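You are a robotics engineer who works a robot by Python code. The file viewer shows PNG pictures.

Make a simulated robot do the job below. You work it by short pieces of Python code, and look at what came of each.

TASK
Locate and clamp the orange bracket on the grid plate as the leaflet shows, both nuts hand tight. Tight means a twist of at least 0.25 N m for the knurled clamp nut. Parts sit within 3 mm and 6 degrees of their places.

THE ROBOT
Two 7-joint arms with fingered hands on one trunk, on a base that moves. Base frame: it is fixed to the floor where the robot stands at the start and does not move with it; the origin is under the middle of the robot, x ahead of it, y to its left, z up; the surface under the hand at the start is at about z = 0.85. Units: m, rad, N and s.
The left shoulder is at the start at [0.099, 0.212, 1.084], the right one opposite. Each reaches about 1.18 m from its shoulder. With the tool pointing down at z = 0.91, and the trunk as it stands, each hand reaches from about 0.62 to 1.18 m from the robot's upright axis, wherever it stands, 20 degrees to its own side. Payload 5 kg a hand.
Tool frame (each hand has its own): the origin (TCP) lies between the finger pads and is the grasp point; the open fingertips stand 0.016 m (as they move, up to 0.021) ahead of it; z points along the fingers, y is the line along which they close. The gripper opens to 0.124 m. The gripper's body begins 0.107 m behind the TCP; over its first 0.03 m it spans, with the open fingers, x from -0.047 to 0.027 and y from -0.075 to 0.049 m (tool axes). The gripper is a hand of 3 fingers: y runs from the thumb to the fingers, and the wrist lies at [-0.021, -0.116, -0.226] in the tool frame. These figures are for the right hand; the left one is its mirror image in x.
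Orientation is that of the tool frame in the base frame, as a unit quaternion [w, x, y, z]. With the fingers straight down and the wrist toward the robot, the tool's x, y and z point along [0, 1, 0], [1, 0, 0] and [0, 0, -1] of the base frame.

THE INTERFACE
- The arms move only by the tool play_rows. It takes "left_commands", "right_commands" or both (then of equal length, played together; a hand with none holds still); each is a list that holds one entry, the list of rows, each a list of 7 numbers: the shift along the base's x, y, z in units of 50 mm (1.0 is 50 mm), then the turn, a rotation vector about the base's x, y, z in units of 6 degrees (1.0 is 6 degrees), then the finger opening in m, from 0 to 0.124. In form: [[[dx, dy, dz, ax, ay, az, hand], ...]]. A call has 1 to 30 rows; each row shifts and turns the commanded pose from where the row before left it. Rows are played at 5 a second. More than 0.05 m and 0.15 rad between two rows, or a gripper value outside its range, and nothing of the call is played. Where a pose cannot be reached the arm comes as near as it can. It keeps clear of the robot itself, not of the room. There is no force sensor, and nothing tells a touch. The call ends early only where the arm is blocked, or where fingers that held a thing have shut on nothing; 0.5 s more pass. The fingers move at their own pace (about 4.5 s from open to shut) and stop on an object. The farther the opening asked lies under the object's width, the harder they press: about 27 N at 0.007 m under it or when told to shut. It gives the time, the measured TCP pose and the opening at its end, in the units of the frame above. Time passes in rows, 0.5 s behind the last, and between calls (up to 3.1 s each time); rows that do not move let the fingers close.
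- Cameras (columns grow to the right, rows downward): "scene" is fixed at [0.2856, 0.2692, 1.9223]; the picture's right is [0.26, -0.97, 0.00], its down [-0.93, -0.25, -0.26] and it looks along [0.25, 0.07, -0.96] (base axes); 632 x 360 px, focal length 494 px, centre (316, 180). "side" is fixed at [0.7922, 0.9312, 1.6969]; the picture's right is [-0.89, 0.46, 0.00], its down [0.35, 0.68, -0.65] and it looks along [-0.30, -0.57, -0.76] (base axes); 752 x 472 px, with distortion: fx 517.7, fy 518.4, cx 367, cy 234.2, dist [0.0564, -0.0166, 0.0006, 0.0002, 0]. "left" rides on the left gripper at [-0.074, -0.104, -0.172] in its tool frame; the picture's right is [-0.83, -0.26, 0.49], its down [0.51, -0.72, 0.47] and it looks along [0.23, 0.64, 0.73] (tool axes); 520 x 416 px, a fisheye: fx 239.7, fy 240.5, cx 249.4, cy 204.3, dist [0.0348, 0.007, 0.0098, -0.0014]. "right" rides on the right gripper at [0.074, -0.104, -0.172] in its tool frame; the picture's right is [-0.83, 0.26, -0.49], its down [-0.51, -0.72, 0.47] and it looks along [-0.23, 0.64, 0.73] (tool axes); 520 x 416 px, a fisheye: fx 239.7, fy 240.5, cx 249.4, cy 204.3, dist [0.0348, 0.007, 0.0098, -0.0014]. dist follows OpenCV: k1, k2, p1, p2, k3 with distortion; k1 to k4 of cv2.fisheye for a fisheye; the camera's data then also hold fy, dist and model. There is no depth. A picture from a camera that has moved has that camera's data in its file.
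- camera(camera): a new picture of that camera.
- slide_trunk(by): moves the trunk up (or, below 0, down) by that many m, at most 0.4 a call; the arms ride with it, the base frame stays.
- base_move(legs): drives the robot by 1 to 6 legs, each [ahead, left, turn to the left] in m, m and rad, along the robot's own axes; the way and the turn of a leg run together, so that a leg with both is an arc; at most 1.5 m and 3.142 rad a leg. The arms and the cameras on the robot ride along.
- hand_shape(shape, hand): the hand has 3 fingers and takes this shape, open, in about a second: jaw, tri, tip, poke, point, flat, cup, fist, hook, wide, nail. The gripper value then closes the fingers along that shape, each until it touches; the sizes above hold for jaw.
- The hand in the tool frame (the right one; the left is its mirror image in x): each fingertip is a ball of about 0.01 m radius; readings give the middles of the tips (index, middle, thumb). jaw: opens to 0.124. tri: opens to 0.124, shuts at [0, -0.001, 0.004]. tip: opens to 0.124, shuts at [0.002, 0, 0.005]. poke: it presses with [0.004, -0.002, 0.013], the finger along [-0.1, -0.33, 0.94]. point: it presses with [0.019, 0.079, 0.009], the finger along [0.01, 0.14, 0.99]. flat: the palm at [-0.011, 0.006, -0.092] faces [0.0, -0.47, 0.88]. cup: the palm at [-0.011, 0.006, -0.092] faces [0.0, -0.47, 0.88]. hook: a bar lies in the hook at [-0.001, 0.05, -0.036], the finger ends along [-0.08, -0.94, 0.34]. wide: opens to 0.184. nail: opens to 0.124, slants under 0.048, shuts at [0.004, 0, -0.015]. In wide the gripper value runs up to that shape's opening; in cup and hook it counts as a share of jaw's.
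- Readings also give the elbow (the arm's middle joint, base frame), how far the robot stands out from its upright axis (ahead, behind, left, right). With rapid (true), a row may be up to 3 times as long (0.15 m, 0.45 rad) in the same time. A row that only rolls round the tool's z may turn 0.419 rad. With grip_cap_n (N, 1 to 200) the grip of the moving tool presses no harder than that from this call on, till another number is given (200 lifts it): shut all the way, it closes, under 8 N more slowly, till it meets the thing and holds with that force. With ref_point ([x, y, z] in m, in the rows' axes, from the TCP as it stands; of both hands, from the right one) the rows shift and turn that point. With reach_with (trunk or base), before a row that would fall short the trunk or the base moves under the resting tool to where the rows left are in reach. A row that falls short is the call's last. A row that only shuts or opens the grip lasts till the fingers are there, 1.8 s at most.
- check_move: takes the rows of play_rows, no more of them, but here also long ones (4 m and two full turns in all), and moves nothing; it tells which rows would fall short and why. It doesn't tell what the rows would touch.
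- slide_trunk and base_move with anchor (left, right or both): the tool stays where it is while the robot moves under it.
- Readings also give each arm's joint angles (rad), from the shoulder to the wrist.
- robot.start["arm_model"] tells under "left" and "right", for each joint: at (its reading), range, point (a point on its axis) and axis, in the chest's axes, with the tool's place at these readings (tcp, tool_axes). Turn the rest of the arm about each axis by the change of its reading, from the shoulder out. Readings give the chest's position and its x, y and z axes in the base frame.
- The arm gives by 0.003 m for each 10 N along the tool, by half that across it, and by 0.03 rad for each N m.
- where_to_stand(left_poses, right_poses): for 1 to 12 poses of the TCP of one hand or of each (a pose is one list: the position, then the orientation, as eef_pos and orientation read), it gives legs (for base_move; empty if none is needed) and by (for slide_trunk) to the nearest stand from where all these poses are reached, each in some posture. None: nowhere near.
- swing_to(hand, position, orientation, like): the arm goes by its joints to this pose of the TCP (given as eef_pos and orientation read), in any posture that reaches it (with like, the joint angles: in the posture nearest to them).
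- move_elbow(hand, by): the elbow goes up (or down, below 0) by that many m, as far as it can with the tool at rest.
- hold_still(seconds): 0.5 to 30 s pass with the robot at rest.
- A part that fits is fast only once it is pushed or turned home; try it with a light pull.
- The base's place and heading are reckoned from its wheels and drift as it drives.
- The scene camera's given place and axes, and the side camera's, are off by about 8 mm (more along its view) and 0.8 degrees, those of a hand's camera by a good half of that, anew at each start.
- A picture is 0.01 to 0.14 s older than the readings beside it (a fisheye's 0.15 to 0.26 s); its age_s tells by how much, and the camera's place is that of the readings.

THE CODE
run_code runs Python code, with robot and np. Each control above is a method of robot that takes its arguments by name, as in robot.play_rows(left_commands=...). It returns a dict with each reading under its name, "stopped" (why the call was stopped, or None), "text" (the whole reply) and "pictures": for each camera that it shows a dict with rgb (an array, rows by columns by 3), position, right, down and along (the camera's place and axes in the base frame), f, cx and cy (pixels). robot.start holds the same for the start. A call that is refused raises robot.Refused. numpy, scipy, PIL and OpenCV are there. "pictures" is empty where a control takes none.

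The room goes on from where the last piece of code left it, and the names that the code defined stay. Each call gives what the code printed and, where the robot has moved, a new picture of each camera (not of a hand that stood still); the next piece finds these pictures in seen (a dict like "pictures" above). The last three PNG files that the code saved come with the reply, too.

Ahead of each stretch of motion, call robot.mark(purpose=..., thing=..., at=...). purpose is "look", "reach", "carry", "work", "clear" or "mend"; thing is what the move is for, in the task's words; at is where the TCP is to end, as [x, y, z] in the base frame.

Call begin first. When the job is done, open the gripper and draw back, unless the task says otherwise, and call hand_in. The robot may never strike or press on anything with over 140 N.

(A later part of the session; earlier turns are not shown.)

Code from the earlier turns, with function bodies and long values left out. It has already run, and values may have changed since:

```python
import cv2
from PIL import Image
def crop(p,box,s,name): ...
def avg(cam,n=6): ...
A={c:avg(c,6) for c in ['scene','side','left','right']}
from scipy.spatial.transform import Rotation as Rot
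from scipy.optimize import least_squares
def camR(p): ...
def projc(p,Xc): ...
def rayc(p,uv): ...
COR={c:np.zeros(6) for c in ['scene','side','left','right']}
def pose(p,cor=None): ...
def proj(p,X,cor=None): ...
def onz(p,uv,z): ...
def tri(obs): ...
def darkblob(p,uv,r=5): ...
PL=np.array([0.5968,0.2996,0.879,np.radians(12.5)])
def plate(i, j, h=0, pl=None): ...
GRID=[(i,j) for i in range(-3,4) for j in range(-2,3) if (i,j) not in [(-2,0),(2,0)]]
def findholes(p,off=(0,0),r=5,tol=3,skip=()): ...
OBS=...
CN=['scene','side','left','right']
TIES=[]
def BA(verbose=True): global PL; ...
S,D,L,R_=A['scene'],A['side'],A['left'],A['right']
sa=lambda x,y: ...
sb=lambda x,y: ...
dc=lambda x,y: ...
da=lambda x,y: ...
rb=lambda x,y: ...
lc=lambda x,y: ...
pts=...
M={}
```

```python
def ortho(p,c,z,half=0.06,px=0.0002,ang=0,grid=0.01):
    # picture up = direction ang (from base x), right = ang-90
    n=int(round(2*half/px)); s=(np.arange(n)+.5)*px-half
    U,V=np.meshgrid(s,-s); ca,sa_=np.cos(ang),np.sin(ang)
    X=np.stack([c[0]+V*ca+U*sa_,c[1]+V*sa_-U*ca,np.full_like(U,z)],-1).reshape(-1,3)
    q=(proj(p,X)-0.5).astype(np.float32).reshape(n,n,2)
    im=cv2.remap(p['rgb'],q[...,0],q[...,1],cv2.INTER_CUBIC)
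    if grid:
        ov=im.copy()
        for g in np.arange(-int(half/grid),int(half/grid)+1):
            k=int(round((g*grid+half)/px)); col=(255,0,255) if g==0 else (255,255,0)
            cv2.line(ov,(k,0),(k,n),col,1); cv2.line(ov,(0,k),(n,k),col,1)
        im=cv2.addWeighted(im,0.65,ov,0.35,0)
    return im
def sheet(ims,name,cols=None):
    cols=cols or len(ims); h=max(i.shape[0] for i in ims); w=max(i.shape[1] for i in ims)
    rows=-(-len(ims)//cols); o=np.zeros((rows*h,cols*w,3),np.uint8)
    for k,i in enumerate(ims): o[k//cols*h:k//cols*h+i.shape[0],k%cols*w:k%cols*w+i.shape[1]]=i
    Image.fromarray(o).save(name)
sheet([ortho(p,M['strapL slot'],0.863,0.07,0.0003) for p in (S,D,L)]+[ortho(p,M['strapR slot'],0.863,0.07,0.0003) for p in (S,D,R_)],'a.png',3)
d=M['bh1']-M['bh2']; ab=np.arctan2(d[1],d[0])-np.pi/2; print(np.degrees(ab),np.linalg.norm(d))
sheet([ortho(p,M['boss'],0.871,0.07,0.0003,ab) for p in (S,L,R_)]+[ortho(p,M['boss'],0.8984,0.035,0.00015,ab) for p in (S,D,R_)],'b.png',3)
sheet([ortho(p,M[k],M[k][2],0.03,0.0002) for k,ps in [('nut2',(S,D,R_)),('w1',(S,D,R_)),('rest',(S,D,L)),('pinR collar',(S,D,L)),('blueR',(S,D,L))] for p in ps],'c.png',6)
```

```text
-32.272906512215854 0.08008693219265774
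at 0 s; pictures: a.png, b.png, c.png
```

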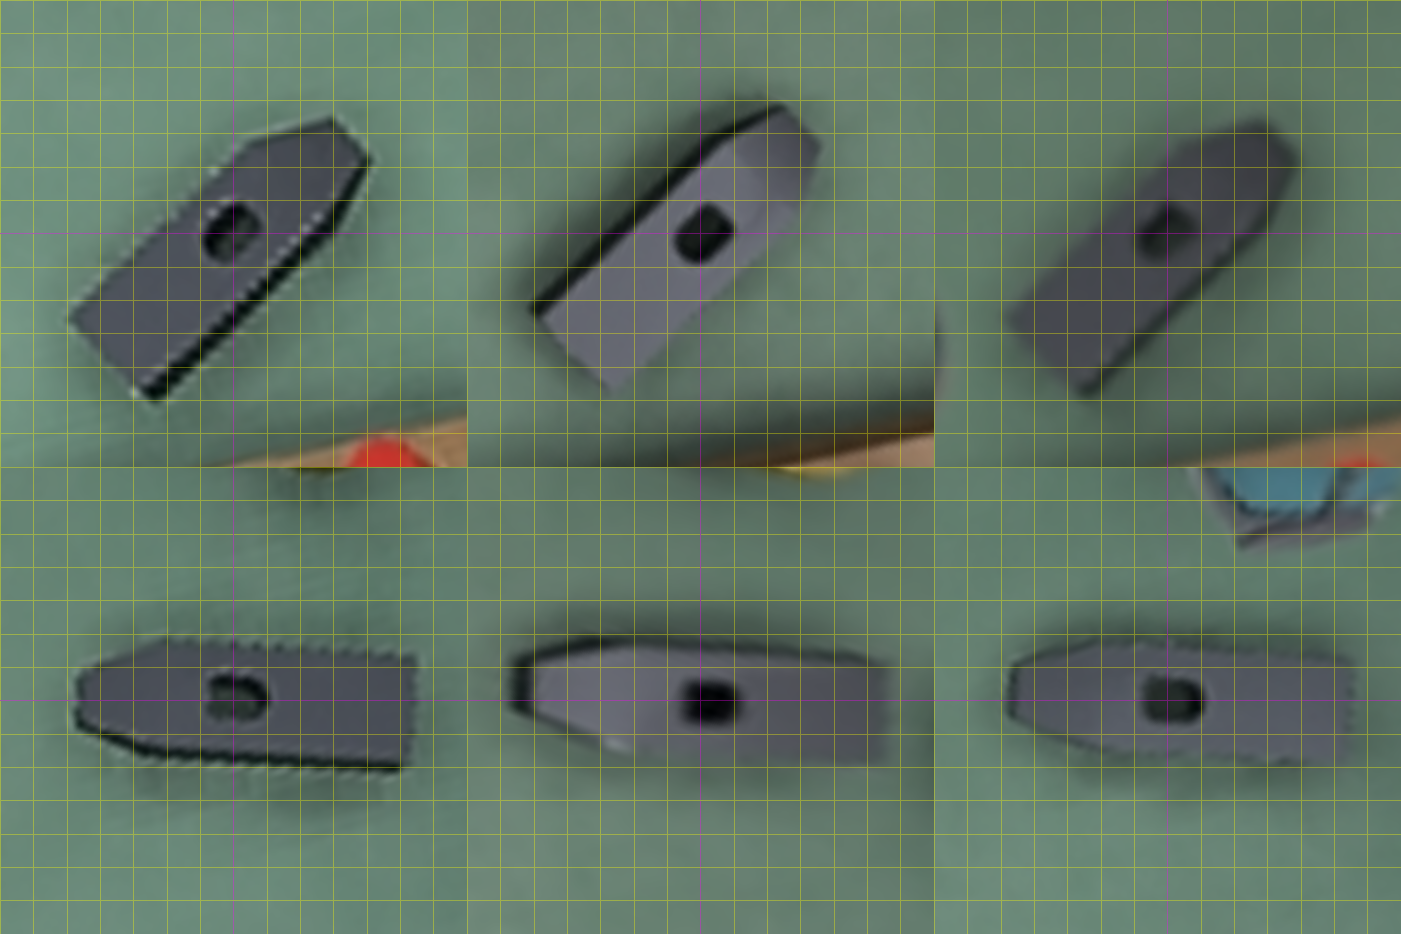

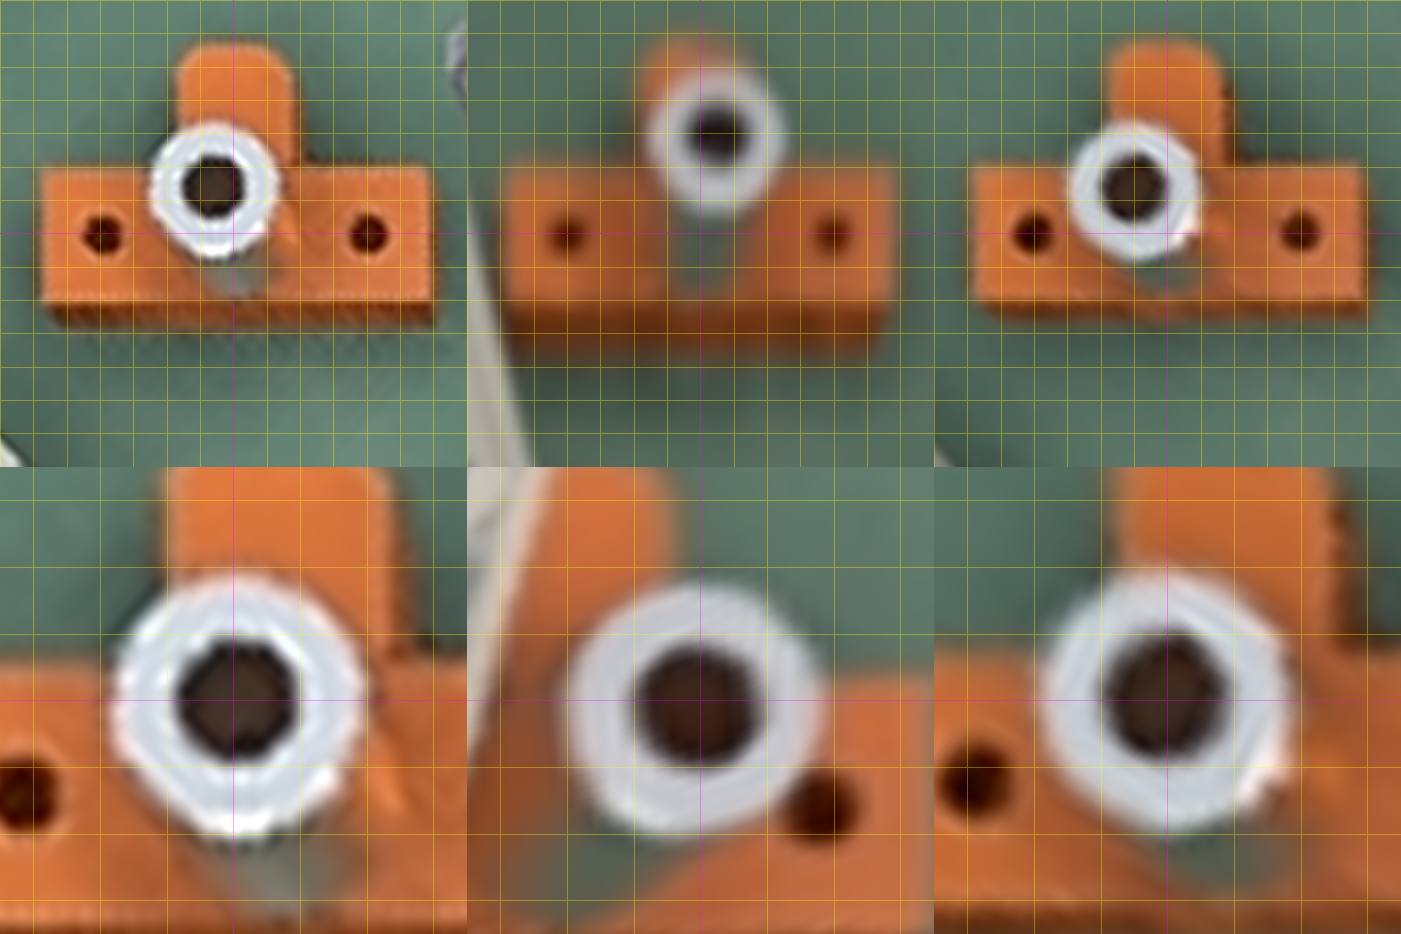

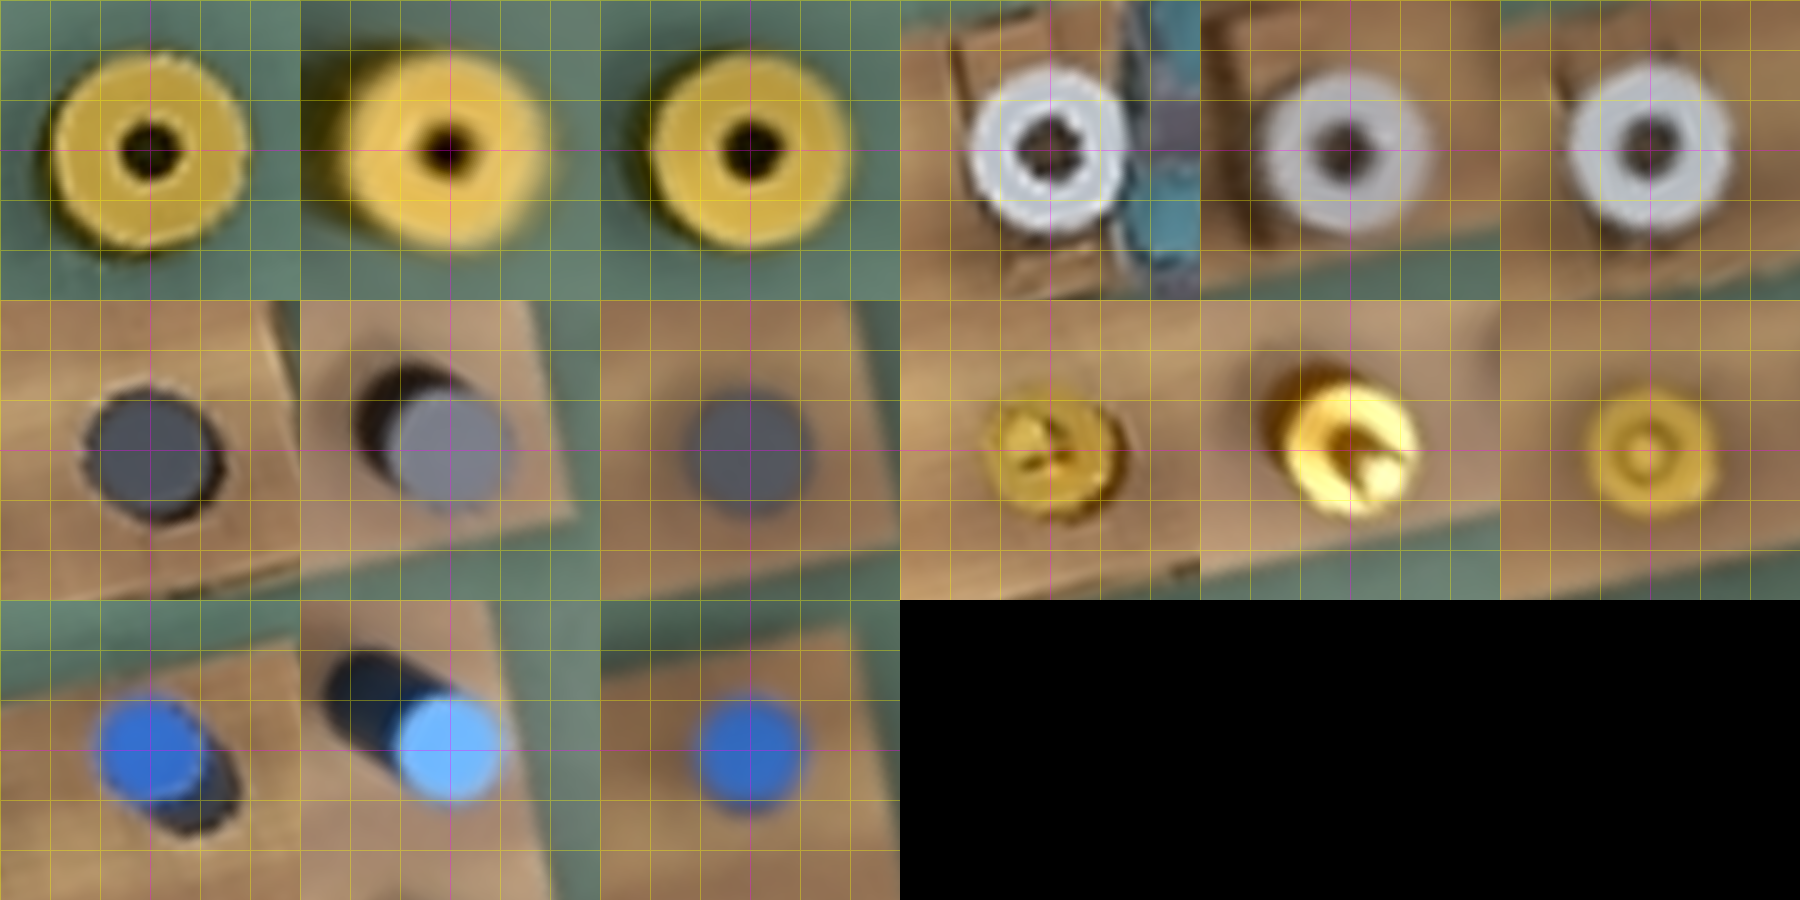

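```python
def q2R(q): return Rot.from_quat([q[1],q[2],q[3],q[0]]).as_matrix()
def R2q(R): x,y,z,w=Rot.from_matrix(R).as_quat(); return [w,x,y,z]
def Ryaw(d):
    a=np.radians(d); return np.array([[-np.sin(a),np.cos(a),0],[np.cos(a),np.sin(a),0],[0,0,-1.]]).T
ST=dict(robot.start)
def chk(h,wps):
    p=np.array(ST[h+'_eef_pos']); R=q2R(ST[h+'_orientation']); rows=[]
    for P_,y in wps:
        R2=Ryaw(y) if np.isscalar(y) else y
        rows.append(list((np.array(P_)-p)/0.05)+list(np.degrees(Rot.from_matrix(R2@R.T).as_rotvec())/6)+[0.05]); p=np.array(P_); R=R2
    return robot.check_move(**{h+'_commands':[rows]})
r=chk('right',[(plate(2,0,0.07),0)]+[(plate(2,0,0.07),y) for y in range(15,200,15)])
print(r)
r=chk('right',[(plate(2,0,0.07),0)]+[(plate(2,0,0.07),-y) for y in range(15,200,15)])
print(r['text'])
r=chk('right',[(plate(-2,0,0.07),30)]+[(plate(-2,0,0.07),y) for y in range(45,230,15)])
print(r['text'])
r=chk('right',[(plate(-2,0,0.07),30)]+[(plate(-2,0,0.07),-y) for y in range(-15,200,15)])
print(r['text'])
r=chk('left',[(M['rest'],0),(plate(0,1,0.03),0),(plate(0,1,0.03),-30),(plate(3,0,0.03),12),(M['pinL collar'],12),(M['strapL slot'],45)])
print(r['text'])
```

```text
{'stopped': None, 'text': 'every row is in reach\nright fingertips at the last pose, as now bent (base frame): [[0.548, 0.191, 0.942], [0.541, 0.215, 0.941], [0.684, 0.236, 0.944]]', 'every row is in reach': '', 'right fingertips at the last pose, as now bent (base frame)': [[0.548, 0.191, 0.942], [0.541, 0.215, 0.941], [0.684, 0.236, 0.944]], 'pictures': {}}
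right hand would fall short: row 9, 10, 11, 12, 13, 14 (row 9: the arm would meet the robot's body; short by 0.0 m and 0.279 rad; another posture of the arm reaches the last pose; with reach_with the robot looks for a place from which the rows are in reach)
right fingertips at the last pose, as now bent (base frame): [[0.544, 0.228, 0.942], [0.549, 0.252, 0.941], [0.684, 0.199, 0.944]]
right hand would fall short: row 13, 14 (row 13: joint 2 at its end (1 is at the shoulder); short by 0.002 m and 0.279 rad; no clear posture reaches the last pose from here; it does with the base 0.071 m ahead and 0.071 to the left; it does with the tool turned by [0.192, -0.192, 0.0] rad about the base axes; with reach_with the robot looks for a place from which the rows are in reach)
right fingertips at the last pose, as now bent (base frame): [[0.536, 0.318, 0.942], [0.518, 0.334, 0.941], [0.631, 0.425, 0.944]]
right hand would fall short: row 7, 8, 9, 10, 11, 12, 13, 14, 15, 16 (row 7: joint 2, 6 at its end (1 is at the shoulder); short by 0.001 m and 0.105 rad; another posture of the arm reaches the last pose; with reach_with the robot looks for a place from which the rows are in reach)
right fingertips at the last pose, as now bent (base frame): [[0.509, 0.384, 0.942], [0.514, 0.408, 0.941], [0.649, 0.355, 0.944]]
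every row is in reach
left fingertips at the last pose, as now bent (base frame): [[0.664, 0.695, 0.863], [0.646, 0.713, 0.862], [0.556, 0.6, 0.865]]
at 0 s; pictures: scene, side
```

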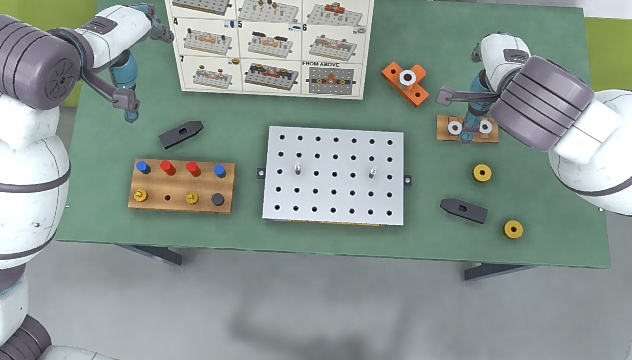

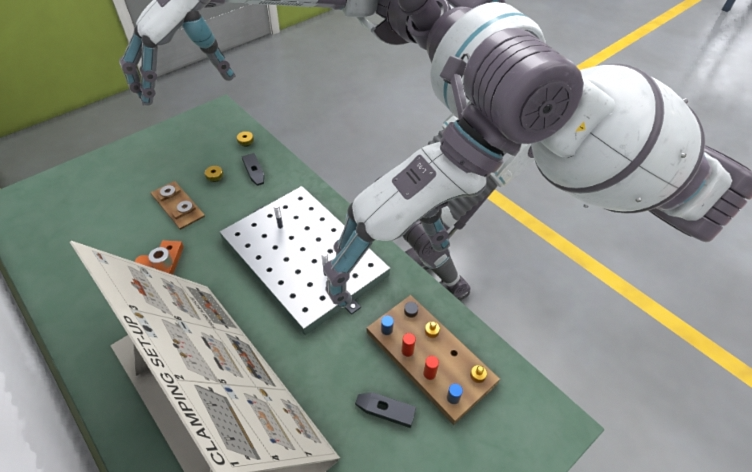

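```python
a=np.array
LBL,e1=tri([(S,a([182.2,91.2])),(L,a([278,268.2]))]); LBR,e2=tri([(S,a([362.5,99.5])),(L,a([402.6,156])),(R_,a([117.2,218.6]))]); LTR,e3=tri([(L,a([339.4,49.6])),(R_,a([164.6,76.6])),(D,a([70,241]))])
print(LBL,LBR,LTR,e1,e2,e3)
def leaf(p,n=1200,box=(0,0,1,1)):
    u=LBR-LBL; v=LTR-LBR; m=int(n*np.linalg.norm(v)*(box[3]-box[1])/np.linalg.norm(u)/(box[2]-box[0]))
    U,V=np.meshgrid(np.linspace(box[0],box[2],n),np.linspace(box[3],box[1],m))
    X=LBL+U.reshape(-1,1)*u+V.reshape(-1,1)*v
    q=(proj(p,X)-0.5).astype(np.float32).reshape(m,n,2)
    return cv2.remap(p['rgb'],q[...,0],q[...,1],cv2.INTER_LANCZOS4)
sheet([leaf(R_)],'a.png'); sheet([leaf(D)],'b.png'); sheet([leaf(S)],'c.png')
```

```text
[0.70337717 0.68974066 0.85682892] [0.79498193 0.28092087 0.85879182] [0.94187488 0.31426157 1.11683797] [-0.04 -0.31  0.24  0.22] [-0.13 -0.36  0.05 -0.01 -0.    0.32] [-0.79  0.25  0.5   0.16  0.32 -0.19]
at 0 s; pictures: a.png, b.png, c.png
```

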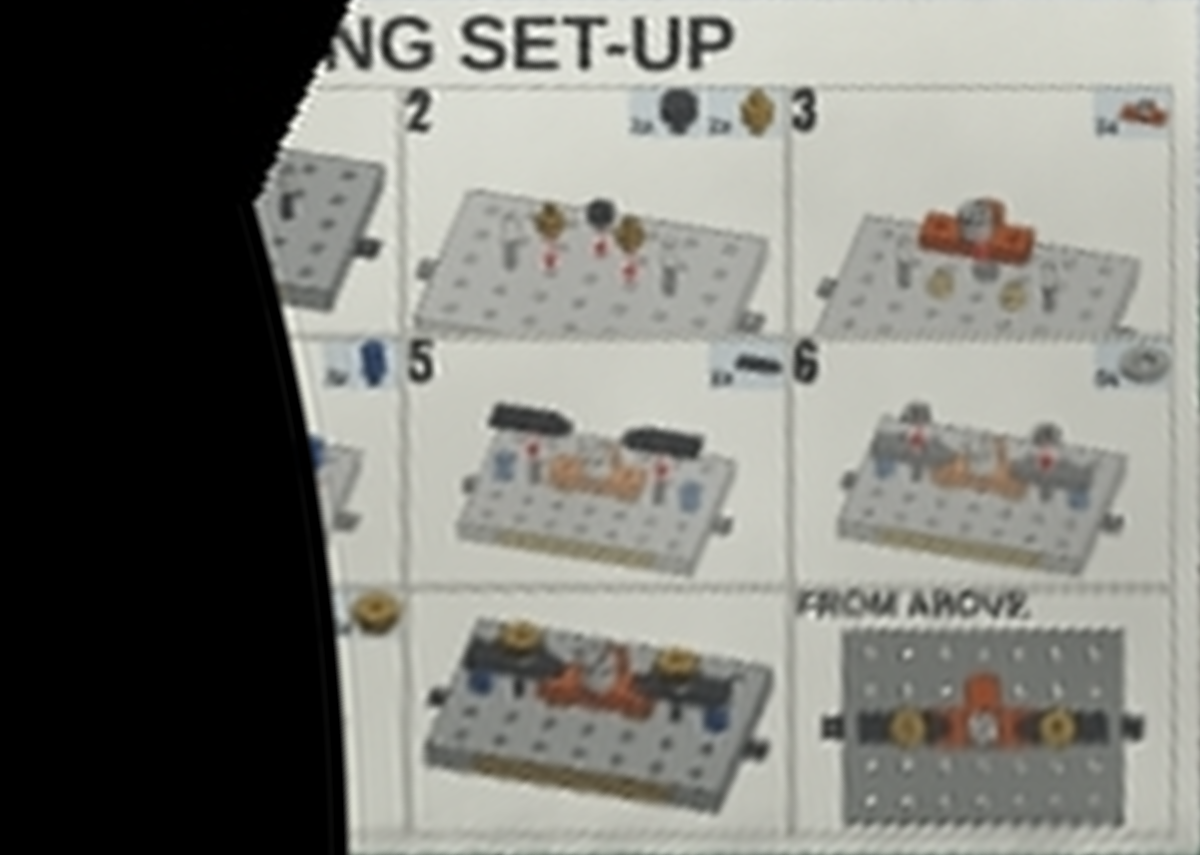

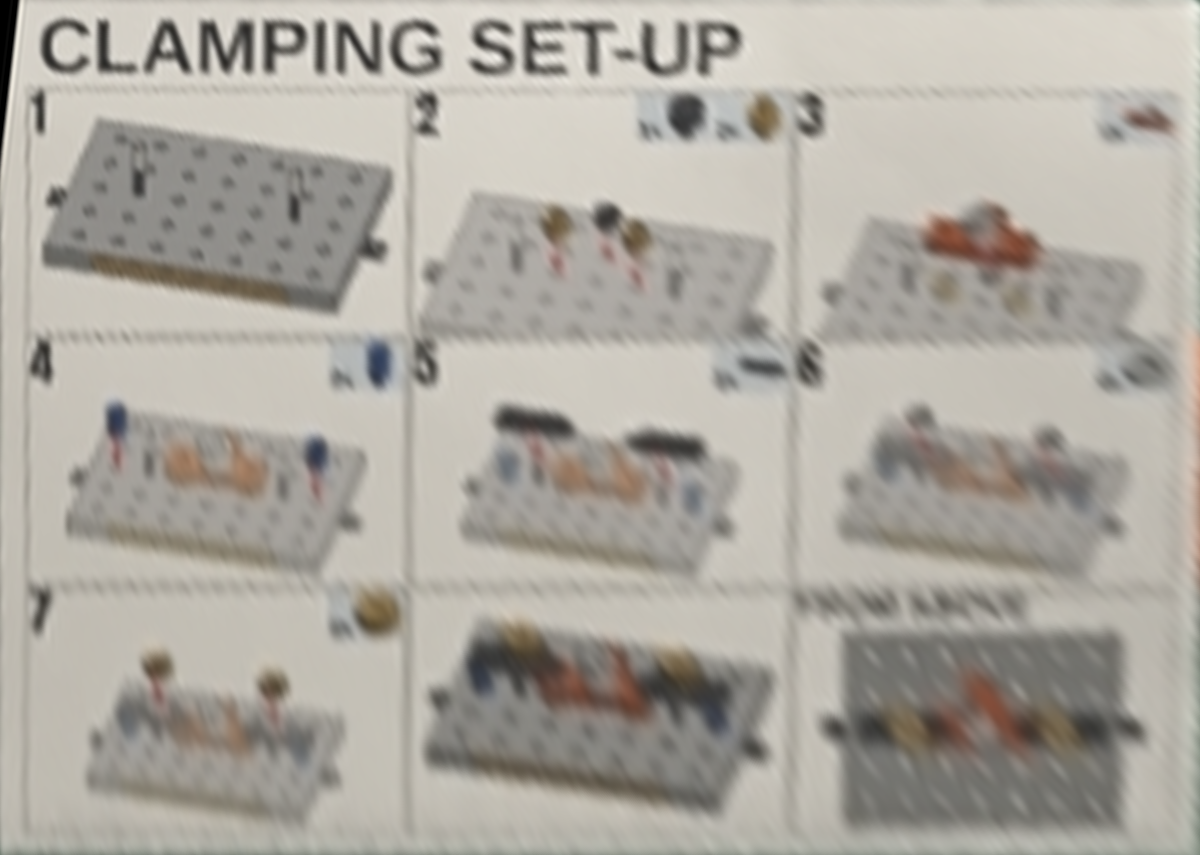

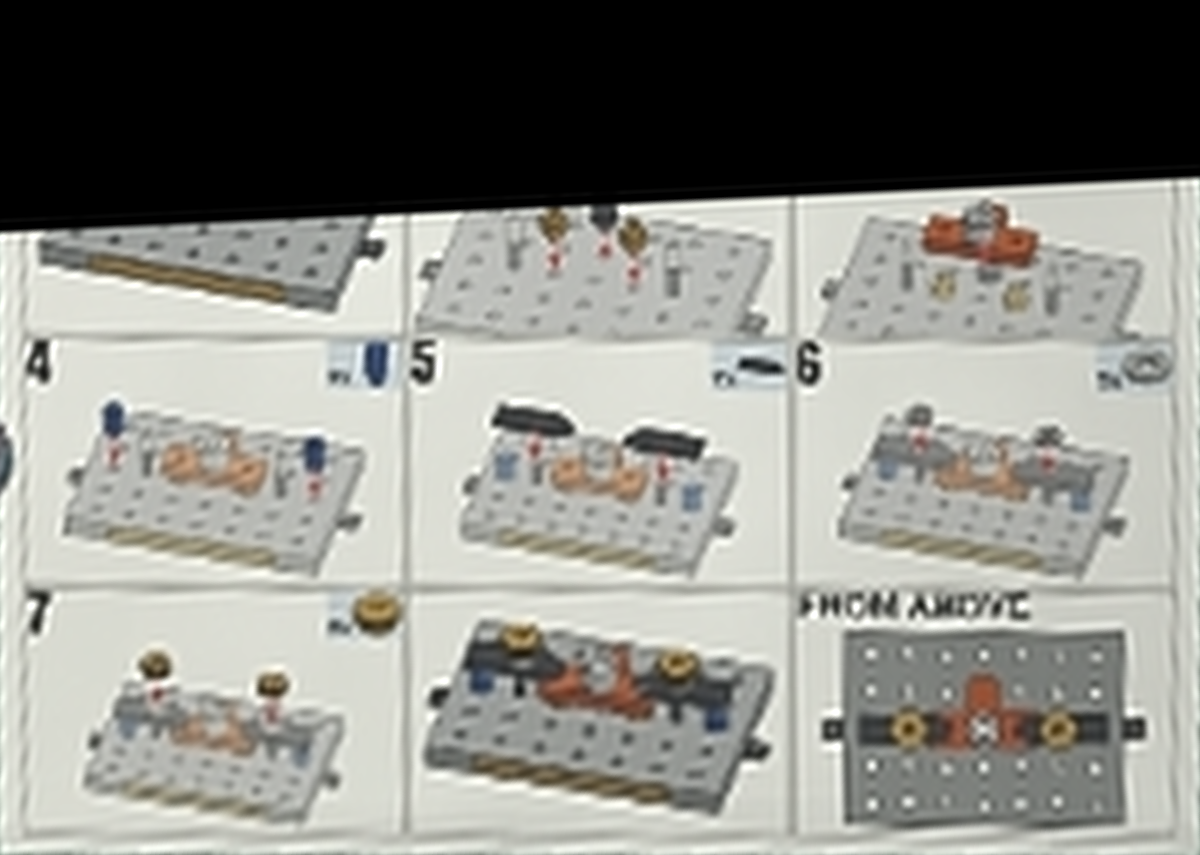

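```python
CMD={h:dict(p=np.array(ST[h+'_eef_pos']),R=Ryaw(0),g=0.124) for h in('left','right')}
CMD['right']['R']=q2R(ST['right_orientation'])
LOG=[]
def yawof(R): return np.degrees(np.arctan2(R[1,1],R[0,1]))
def rep(h):
    p=np.array(ST[h+'_eef_pos']); R=q2R(ST[h+'_orientation'])
    print(h,'t',ST['t'],'stop',ST['stopped'],'p',p,'err mm',((p-CMD[h]['p'])*1000).round(1),'rot err',np.degrees(Rot.from_matrix(R@CMD[h]['R'].T).as_rotvec()).round(2),'yaw',round(yawof(R),1),'open',ST[h+'_opening'],'\n  tips',ST[h+'_fingertips'],'q',ST[h+'_joint angles'],'elbow',ST[h+'_elbow'])
def path(h,wps,v=0.04,w=8.0,ease=True,blend=0.03,start=None):
    # wps: (pos, yaw or R, opening); returns list of absolute poses
    c=start or CMD[h]; Ps=[c['p']]; Rs=[c['R']]; Gs=[c['g']]
    for P_,y,g in wps:
        Ps.append(np.array(P_,float)); Rs.append(Rs[-1] if y is None else (Ryaw(y) if np.isscalar(y) else y)); Gs.append(Gs[-1] if g is None else g)
    rv=[Rot.from_matrix(Rs[i+1]@Rs[i].T).as_rotvec() for i in range(len(wps))]
    cost=[max(np.linalg.norm(Ps[i+1]-Ps[i])/v,np.degrees(np.linalg.norm(rv[i]))/w,1e-3) for i in range(len(wps))]
    T=np.concatenate([[0],np.cumsum(cost)]); tot=T[-1]
    if ease:
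        n=int(np.ceil(tot+1.4)); wt=np.minimum(1,np.minimum(np.arange(n)+1,n-np.arange(n))/2.4)
        while tot/wt.sum()*wt.max()>1.02:
            n+=1; wt=np.minimum(1,np.minimum(np.arange(n)+1,n-np.arange(n))/2.4)
    else: n=max(1,int(np.ceil(tot-1e-6))); wt=np.ones(n)
    ts=np.cumsum(wt)/wt.sum()*tot; out=[]
    lin=lambda t:np.array([np.interp(t,T,[p[k] for p in Ps]) for k in range(3)])
    for t in ts:
        i=min(np.searchsorted(T,t,side='right')-1,len(wps)-1); f=(t-T[i])/cost[i]; p=lin(t)
        for k in range(1,len(wps)):
            b=min(blend/v,cost[k-1]/2,cost[k]/2)
            if b>0 and abs(t-T[k])<b:
                u=(t-T[k]+b)/(2*b); p=(1-u)**2*lin(T[k]-b)+2*u*(1-u)*Ps[k]+u*u*lin(T[k]+b)
        out.append(dict(p=p,R=Rot.from_rotvec(rv[i]*f).as_matrix()@Rs[i],g=Gs[i+1]))
    return out
def torows(h,poses):
    c=CMD[h]; rows=[]
    for q in poses:
        rows.append([float(x) for x in list((q['p']-c['p'])/0.05)+list(np.degrees(Rot.from_matrix(q['R']@c['R'].T).as_rotvec())/6)+[q['g']]]); c=q
    return rows
def play(h,poses,check=True,quiet=False,**kw):
    global ST
    for k in range(0,len(poses),30):
        ch=poses[k:k+30]; rows=torows(h,ch)
        if check:
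            t=robot.check_move(**{h+'_commands':[rows]})['text']
            if not t.startswith('every row'): raise RuntimeError(t)
        r=robot.play_rows(**{h+'_commands':[rows]},**kw); ST.update(r); CMD[h]=dict(ch[-1]); LOG.append((h,dict(CMD[h]),{a:b for a,b in r.items() if a!='pictures'}))
        if r['stopped']: print(r['text']); rep(h); raise RuntimeError('stopped')
    if not quiet: rep(h)
def go(h,wps,v=0.04,w=8.0,ease=True,blend=0.03,**kw): play(h,path(h,wps,v,w,ease,blend),**kw)
def grip(h,g,n=1,**kw): play(h,[dict(CMD[h],g=g)]*n,check=False,**kw)
def at(P_,z): return np.array([P_[0],P_[1],z])
def mark(pu,th,P_): robot.mark(purpose=pu,thing=th,at=[float(round(x,4)) for x in P_])
tgt=at(M['rest'],0.935)
print(chk('left',[(tgt,-50),(at(tgt,0.89),-50)])['text'])
mark('reach','rest button',at(tgt,0.89))
ST.update(robot.hand_shape(shape='tri',hand='left')); rep('left')
go('left',[(at(tgt,1.0),-45,0.046),(tgt,-50,0.046)])
print(ST['text'])
```

```text
every row is in reach
left fingertips at the last pose, as now bent (base frame): [[0.515, 0.462, 0.887], [0.534, 0.478, 0.886], [0.43, 0.577, 0.889]]
left t 0.9 stop None p [0.5858 0.6166 1.1963] err mm [0. 0. 0.] rot err [0. 0. 0.] yaw 0.0 open 0.1238 
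  tips [[-0.013, 0.0725, 0.004], [0.0139, 0.0713, 0.0057], [-0.0004, -0.0722, 0.0019]] q [0.853, 1.689, 0.424, 1.712, 1.677, -1.553, 0.188] elbow [0.1153, 0.6865, 1.1604]
left t 3.3 stop None p [0.4772 0.5207 0.9348] err mm [ 1.5 -1.6 -0.2] rot err [ 0.04 -0.11 -0.01] yaw -50.0 open 0.0457 
  tips [[-0.0111, 0.0328, 0.0055], [0.0125, 0.0329, 0.0051], [0.0002, -0.0335, 0.0039]] q [0.419, 1.068, 0.827, 2.084, 1.754, -1.751, -0.525] elbow [0.0769, 0.6445, 0.8775]
t: 3.3
left_eef_pos: [0.4772, 0.5207, 0.9348]
left_orientation: [0.0, 0.94, 0.342, 0.001]
left_opening: 0.0457
left_shape: tri
left_fingertips: [[-0.0111, 0.0328, 0.0055], [0.0125, 0.0329, 0.0051], [0.0002, -0.0335, 0.0039]]
left_joint angles: [0.419, 1.068, 0.827, 2.084, 1.754, -1.751, -0.525]
left_elbow: [0.0769, 0.6445, 0.8775]
right_eef_pos: [0.6974, 0.1022, 1.177]
right_orientation: [-0.001, 0.707, 0.707, 0.001]
right_opening: 0.1238
right_shape: jaw
right_fingertips: [[0.0093, 0.0716, 0.0046], [-0.0155, 0.0719, 0.0042], [0.0008, -0.0722, 0.0018]]
right_joint angles: [2.349, 0.244, -1.035, 1.745, 1.117, -2.009, 1.265]
right_elbow: [0.5653, -0.2965, 1.1714]
left joints allow a turn about the tool's z of: [2.618, -2.094]
trunk travel left (down, up): [-0.273, 0.29]
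robot x, y, heading: [0.0003, -0.0031, 0.002]
stands out: [0.793, 0.297, 0.754, 0.379]
chest position: [0.082, 0.0003, 1.097]
chest axes: [[0.8067, 0.0, -0.5909], [0.0, 1.0, -0.0001], [0.5909, 0.0001, 0.8067]]
at 3 s; pictures: scene, left, side
```

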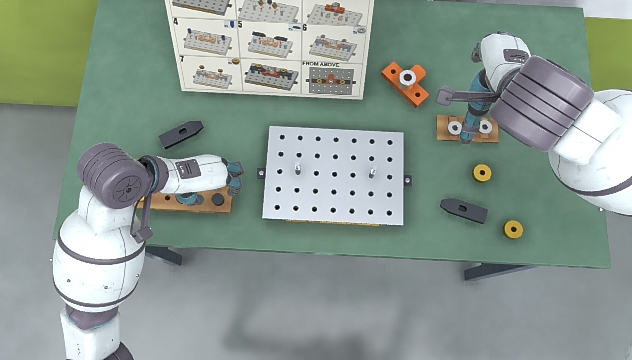

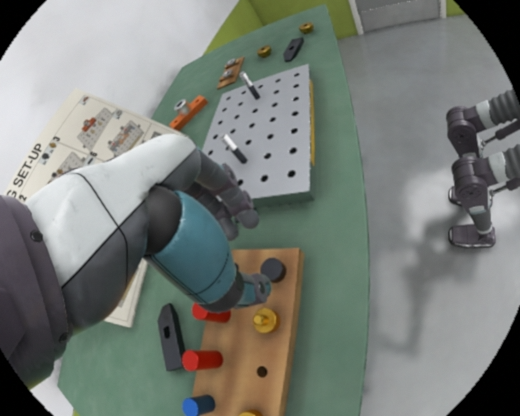

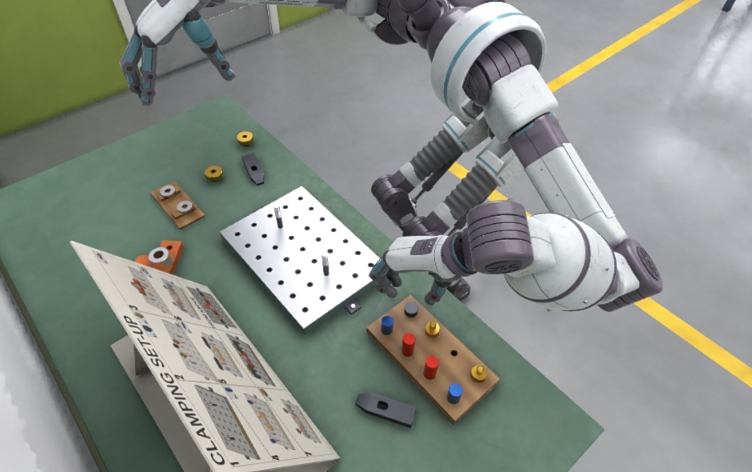

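```python
def pic(c,n=3):
    p=avg(c,n); p['name']=c
    if c in('left','right'): p['tp']=np.array(ST[c+'_eef_pos']); p['tR']=q2R(ST[c+'_orientation']); p['tips']=np.array(ST[c+'_fingertips']); p['cmd']=dict(CMD[c])
    return p
L1=pic('left')
print(L1['position'],seen['left']['position'],(L1['position']-L1['tp'])@L1['tR'],(L['position']-a(robot.start['left_eef_pos']))@Ryaw(0))
print(L1['tR'].T@camR(L1)); print(Ryaw(0).T@camR(L))
def circ(c,r,n=48):
    t=np.linspace(0,2*np.pi,n); return np.array(c)+r*np.stack([np.cos(t),np.sin(t),0*t],1)
def view(p,box,s,curves=(),balls=(),name=None):
    box=[int(b) for b in box]
    im=np.array(Image.fromarray(p['rgb']).crop(box).resize(((box[2]-box[0])*s,(box[3]-box[1])*s),Image.BICUBIC))
    for c in curves:
        q=(proj(p,c)-box[:2])*s-0.5; cv2.polylines(im,[np.round(q*16).astype(np.int32)],False,(255,0,255),1,cv2.LINE_AA,4)
    for b in balls:
        R,t=pose(p); d=b-t; d/=np.linalg.norm(d); u=np.cross(d,[0,0,1]); u/=np.linalg.norm(u); v=np.cross(d,u); tt=np.linspace(0,2*np.pi,40)[:,None]
        q=(proj(p,b+0.01*(u*np.cos(tt)+v*np.sin(tt)))-box[:2])*s-0.5; cv2.polylines(im,[np.round(q*16).astype(np.int32)],False,(255,255,0),1,cv2.LINE_AA,4)
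    if name: Image.fromarray(im).save(name)
    return im
def tipsw(h): return a(ST[h+'_eef_pos'])+a(ST[h+'_fingertips'])@q2R(ST[h+'_orientation']).T
view(L1,(180,50,340,400),4,[circ(plate(*ij),0.006) for ij in GRID]+[circ(M['rest'],0.013),circ(M['pinR collar'],0.013),circ(M['rackhole'],0.006)],tipsw('left'),'a.png')
D1=pic('side'); S1=pic('scene')
view(D1,(350,220,470,340),8,[],tipsw('left'),'b.png');view(S1,(160,140,260,220),8,[],tipsw('left'),'c.png');
```

```text
[0.3549 0.552  1.1062] [0.3549 0.552  1.1062] [-0.07327118 -0.10245462 -0.17160805] [-0.0744 -0.1046 -0.1727]
[[-0.8304513   0.50730464  0.23020128]
 [-0.26251065 -0.7208178   0.64149034]
 [ 0.49136421  0.4722962   0.73177695]]
[[-0.83038066  0.50724744  0.23058185]
 [-0.2628064  -0.72144973  0.64065832]
 [ 0.49132551  0.4713919   0.73238578]]
at 3 s; pictures: a.png, b.png, c.png
```

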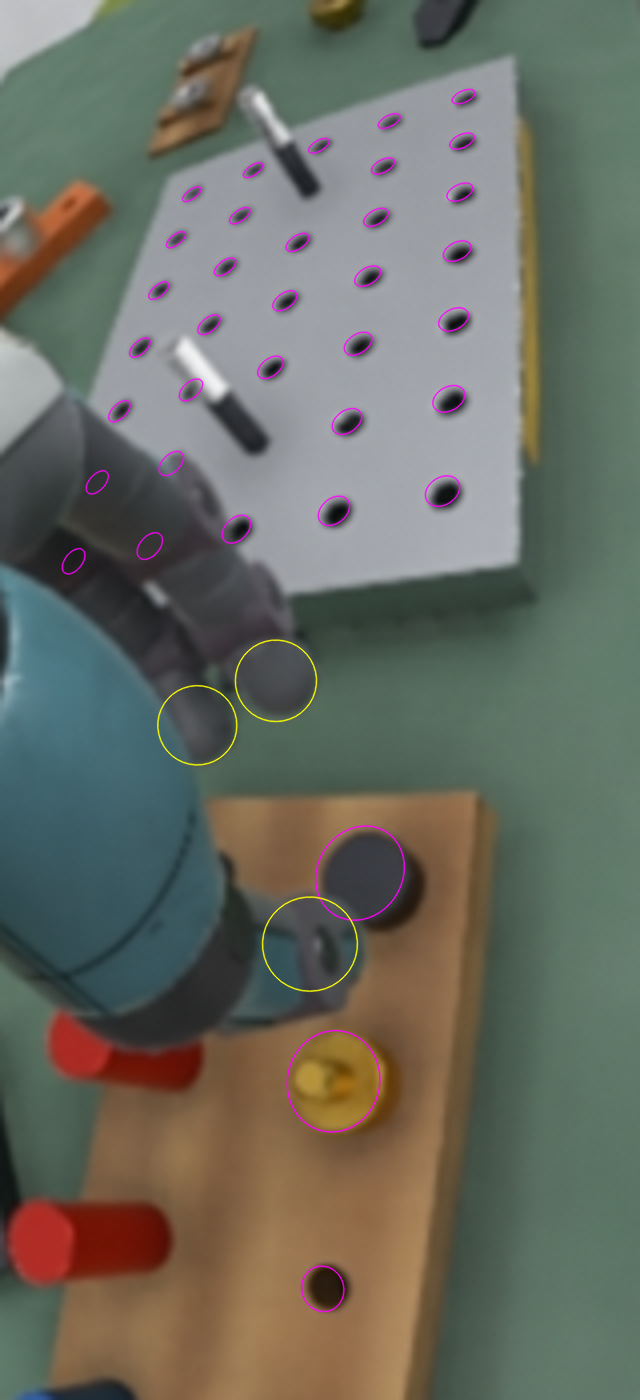

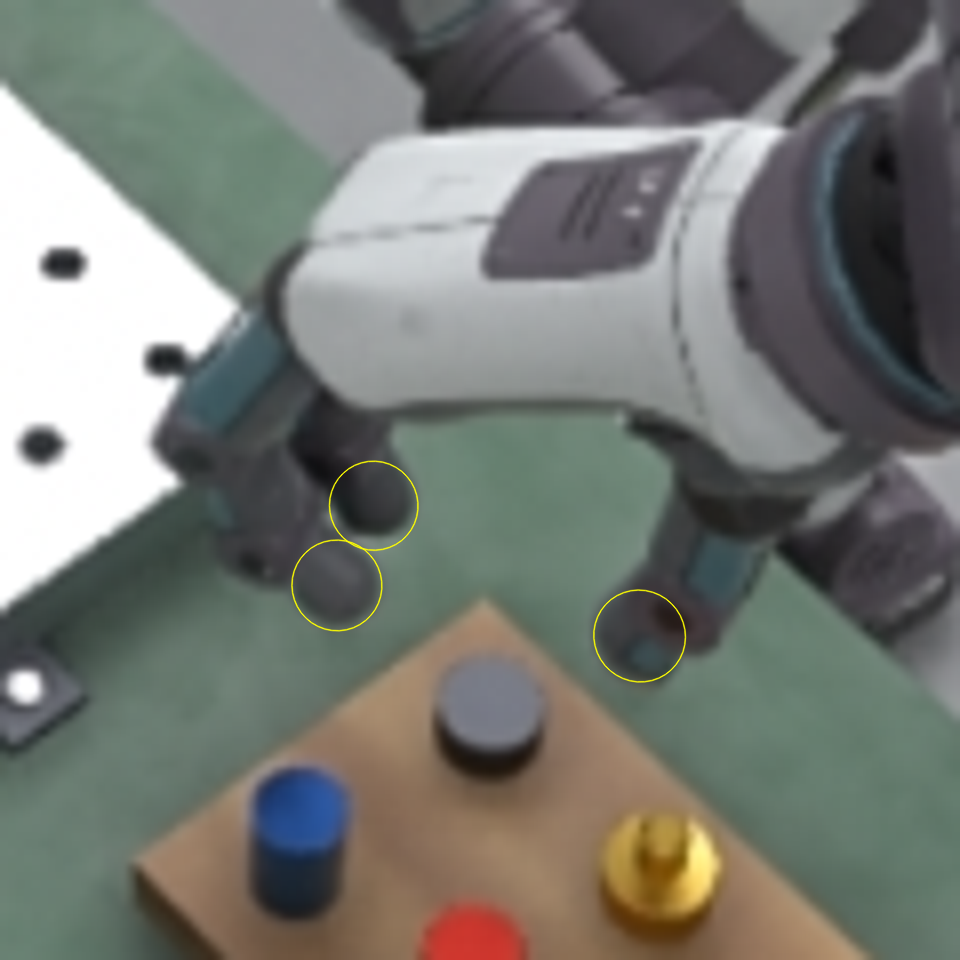

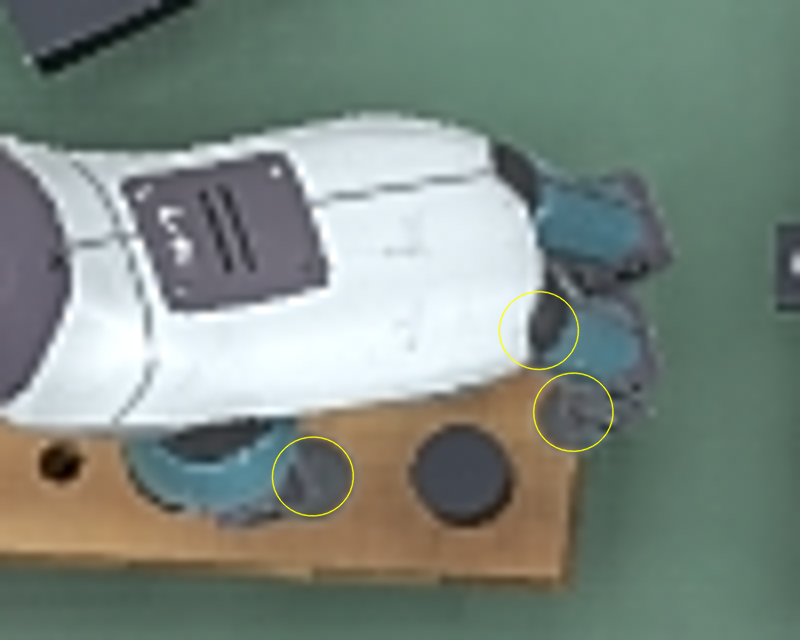

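```python
r=robot.camera(camera='left'); print({k:v for k,v in r.items() if k!='pictures'})
ST.update(robot.hold_still(seconds=0.5)); rep('left'); print(ST['chest position'],ST['chest axes'],ST['left_orientation'])
L2=pic('left'); print(L2['position'],(L2['position']-L2['tp'])@L2['tR'])
h1=findholes(L1,r=4); h2=findholes(L2,r=4); print(len(h1),len(h2)); print(np.c_[h1[:,:2],(proj(L1,plate(h1[:,0],h1[:,1]))-h1[:,2:]).round(2)])
```

```text
{'stopped': None, 'text': 'taken', 'taken': ''}
left t 3.8 stop None p [0.4771 0.5207 0.9352] err mm [ 1.4 -1.6  0.2] rot err [ 0.11  0.04 -0.01] yaw -50.0 open 0.0457 
  tips [[-0.0111, 0.0328, 0.0055], [0.0125, 0.0329, 0.0051], [0.0002, -0.0335, 0.0039]] q [0.419, 1.068, 0.827, 2.084, 1.754, -1.751, -0.524] elbow [0.0769, 0.6445, 0.8775]
[0.082, 0.0002, 1.097] [[0.8067, 0.0, -0.5909], [0.0, 1.0, 0.0], [0.5909, 0.0, 0.8067]] [-0.001, 0.94, 0.342, 0.0]
[0.3548 0.5518 1.1065] [-0.07360489 -0.10274035 -0.17115762]
24 23
[[-3.   -1.   -1.03 -0.83]
 [-2.   -2.   -1.04 -1.12]
 [-2.   -1.   -0.99 -0.8 ]
 [-1.   -2.   -0.92 -1.1 ]
 [-1.   -1.   -0.82 -0.75]
 [-1.    0.   -0.8  -0.57]
 [ 0.   -2.   -0.88 -0.95]
 [ 0.   -1.   -0.9  -0.6 ]
 [ 0.    0.   -0.79 -0.39]
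 [ 0.    1.   -0.64 -0.24]
 [ 0.    2.   -0.55 -0.04]
 [ 1.   -2.   -1.04 -0.91]
 [ 1.   -1.   -0.83 -0.55]
 [ 1.    0.   -0.75 -0.3 ]
 [ 1.    1.   -0.64 -0.22]
 [ 1.    2.   -0.65  0.03]
 [ 2.   -2.   -0.71 -0.77]
 [ 2.   -1.   -0.72 -0.5 ]
 [ 2.    1.   -0.59 -0.11]
 [ 2.    2.   -0.51  0.14]
 [ 3.   -2.   -0.88 -0.77]
 [ 3.   -1.   -0.71 -0.5 ]
 [ 3.    1.   -0.55 -0.07]
 [ 3.    2.   -0.61  0.15]]
at 4 s; pictures: scene, side
```

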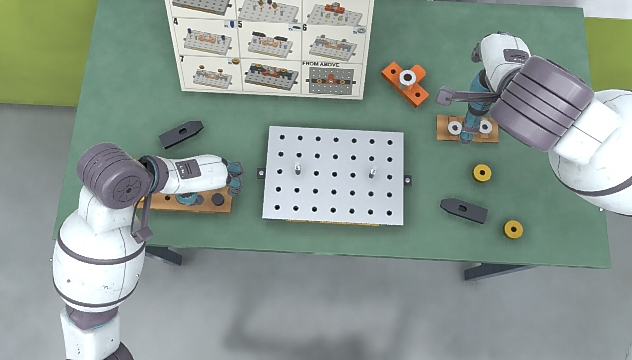

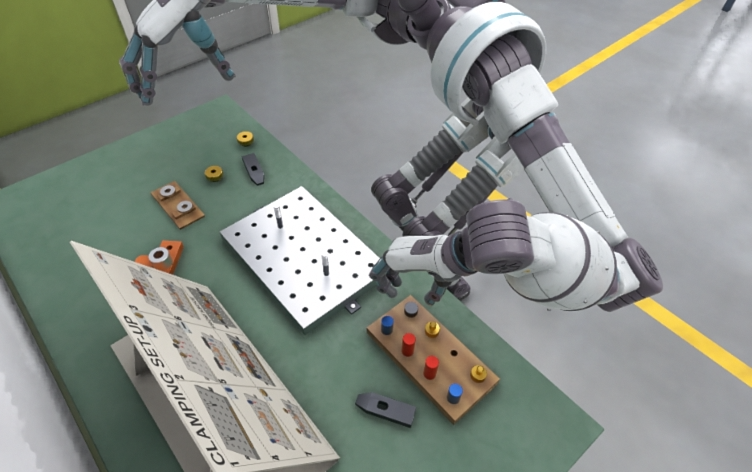

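```python
def pnp(p,o,extra=()):
    # pose of this one picture in the plate-fixed world; stored as own correction
    c0=COR[p['name'].rstrip('0123456789_')]
    def res(c):
        r=[(c-c0)/a([.002]*3+[.005]*3)]
        if len(o): r.append(((proj(p,plate(o[:,0],o[:,1]),c)-o[:,2:])/0.15).ravel())
        for X,uv in extra: r.append((proj(p,X,c)[0]-uv)/0.4)
        return np.concatenate(r)
    s=least_squares(res,c0,x_scale=1e-3,loss='soft_l1',f_scale=2)
    q=dict(p); q['name']=p['name'].rstrip('0123456789_')+'_%d'%len(COR); COR[q['name']]=s.x
    R0,t0=pose(p,c0); R1,t1=pose(q); q['holes']=o
    q['vp']=t1+R1@R0.T@(p['position']-p['tR']@OFF[p['name'].rstrip('0123456789_')]-t0); q['vR']=R1@R0.T@p['tR']
    print('pnp n',len(o),'rms',np.sqrt(np.mean((proj(q,plate(o[:,0],o[:,1]))-o[:,2:])**2)).round(2) if len(o) else None,'cam shift',((t1-t0)*1000).round(1),'rot',np.degrees(Rot.from_matrix(R1@R0.T).as_rotvec()).round(2),'| vis tcp',q['vp'].round(4),'-read',((q['vp']-p['tp'])*1000).round(1),'-cmd',((q['vp']-p['cmd']['p'])*1000).round(1))
    return q
OFF={'left':a([-0.074,-0.104,-0.172]),'right':a([0.074,-0.104,-0.172])}
L1v=pnp(L1,h1,[(M['rackhole'],a([180+327/4,50+1287/4]))])
HP=[L1v]
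print(onz(L1v,(180+362/4,50+876/4),0.8835),onz(L1v,(180+336/4,50+1081/4),0.8835))
obj=a([0.4755,0.5223,0.887])
tg=obj-Ryaw(-50)@a([0.0005,0.0014,0])-a([0.0012,-0.0014,0])
mark('reach','rest button',tg)
go('left',[(tg,None,0.042)],v=0.015)
L3=pic('left'); L3v=pnp(L3,findholes(L3,r=4)); D1=pic('side')
sheet([view(L3v,(200,180,320,340),6,[circ(M['rest'],0.013)],tipsw('left')),view(D1,(360,260,460,350),8,[],tipsw('left'))],'a.png')
```

```text
pnp n 24 rms 0.06 cam shift [ 2.3 -0.5  4.1] rot [0.04 0.56 0.14] | vis tcp [0.4794 0.52   0.9373] -read [ 2.2 -0.7  2.5] -cmd [ 3.7 -2.4  2.3]
[[0.47661149 0.52251948 0.8835    ]] [[0.46415784 0.57607508 0.8835    ]]
left t 5.2 stop None p [0.473  0.5232 0.8876] err mm [-0.  -1.3  0.6] rot err [-0.04  0.11 -0.01] yaw -50.0 open 0.0419 
  tips [[-0.0116, 0.0296, 0.0048], [0.0119, 0.0307, 0.005], [-0.0004, -0.0323, 0.004]] q [0.374, 0.99, 0.817, 2.098, 1.688, -1.735, -0.588] elbow [0.059, 0.6236, 0.8456]
pnp n 20 rms 0.1 cam shift [ 3.2 -3.3  1.2] rot [ 0.14  0.37 -0.07] | vis tcp [0.4745 0.5216 0.8884] -read [ 1.5 -1.6  0.8] -cmd [ 1.5 -2.8  1.4]
at 5 s; pictures: scene, left, side, a.png
```

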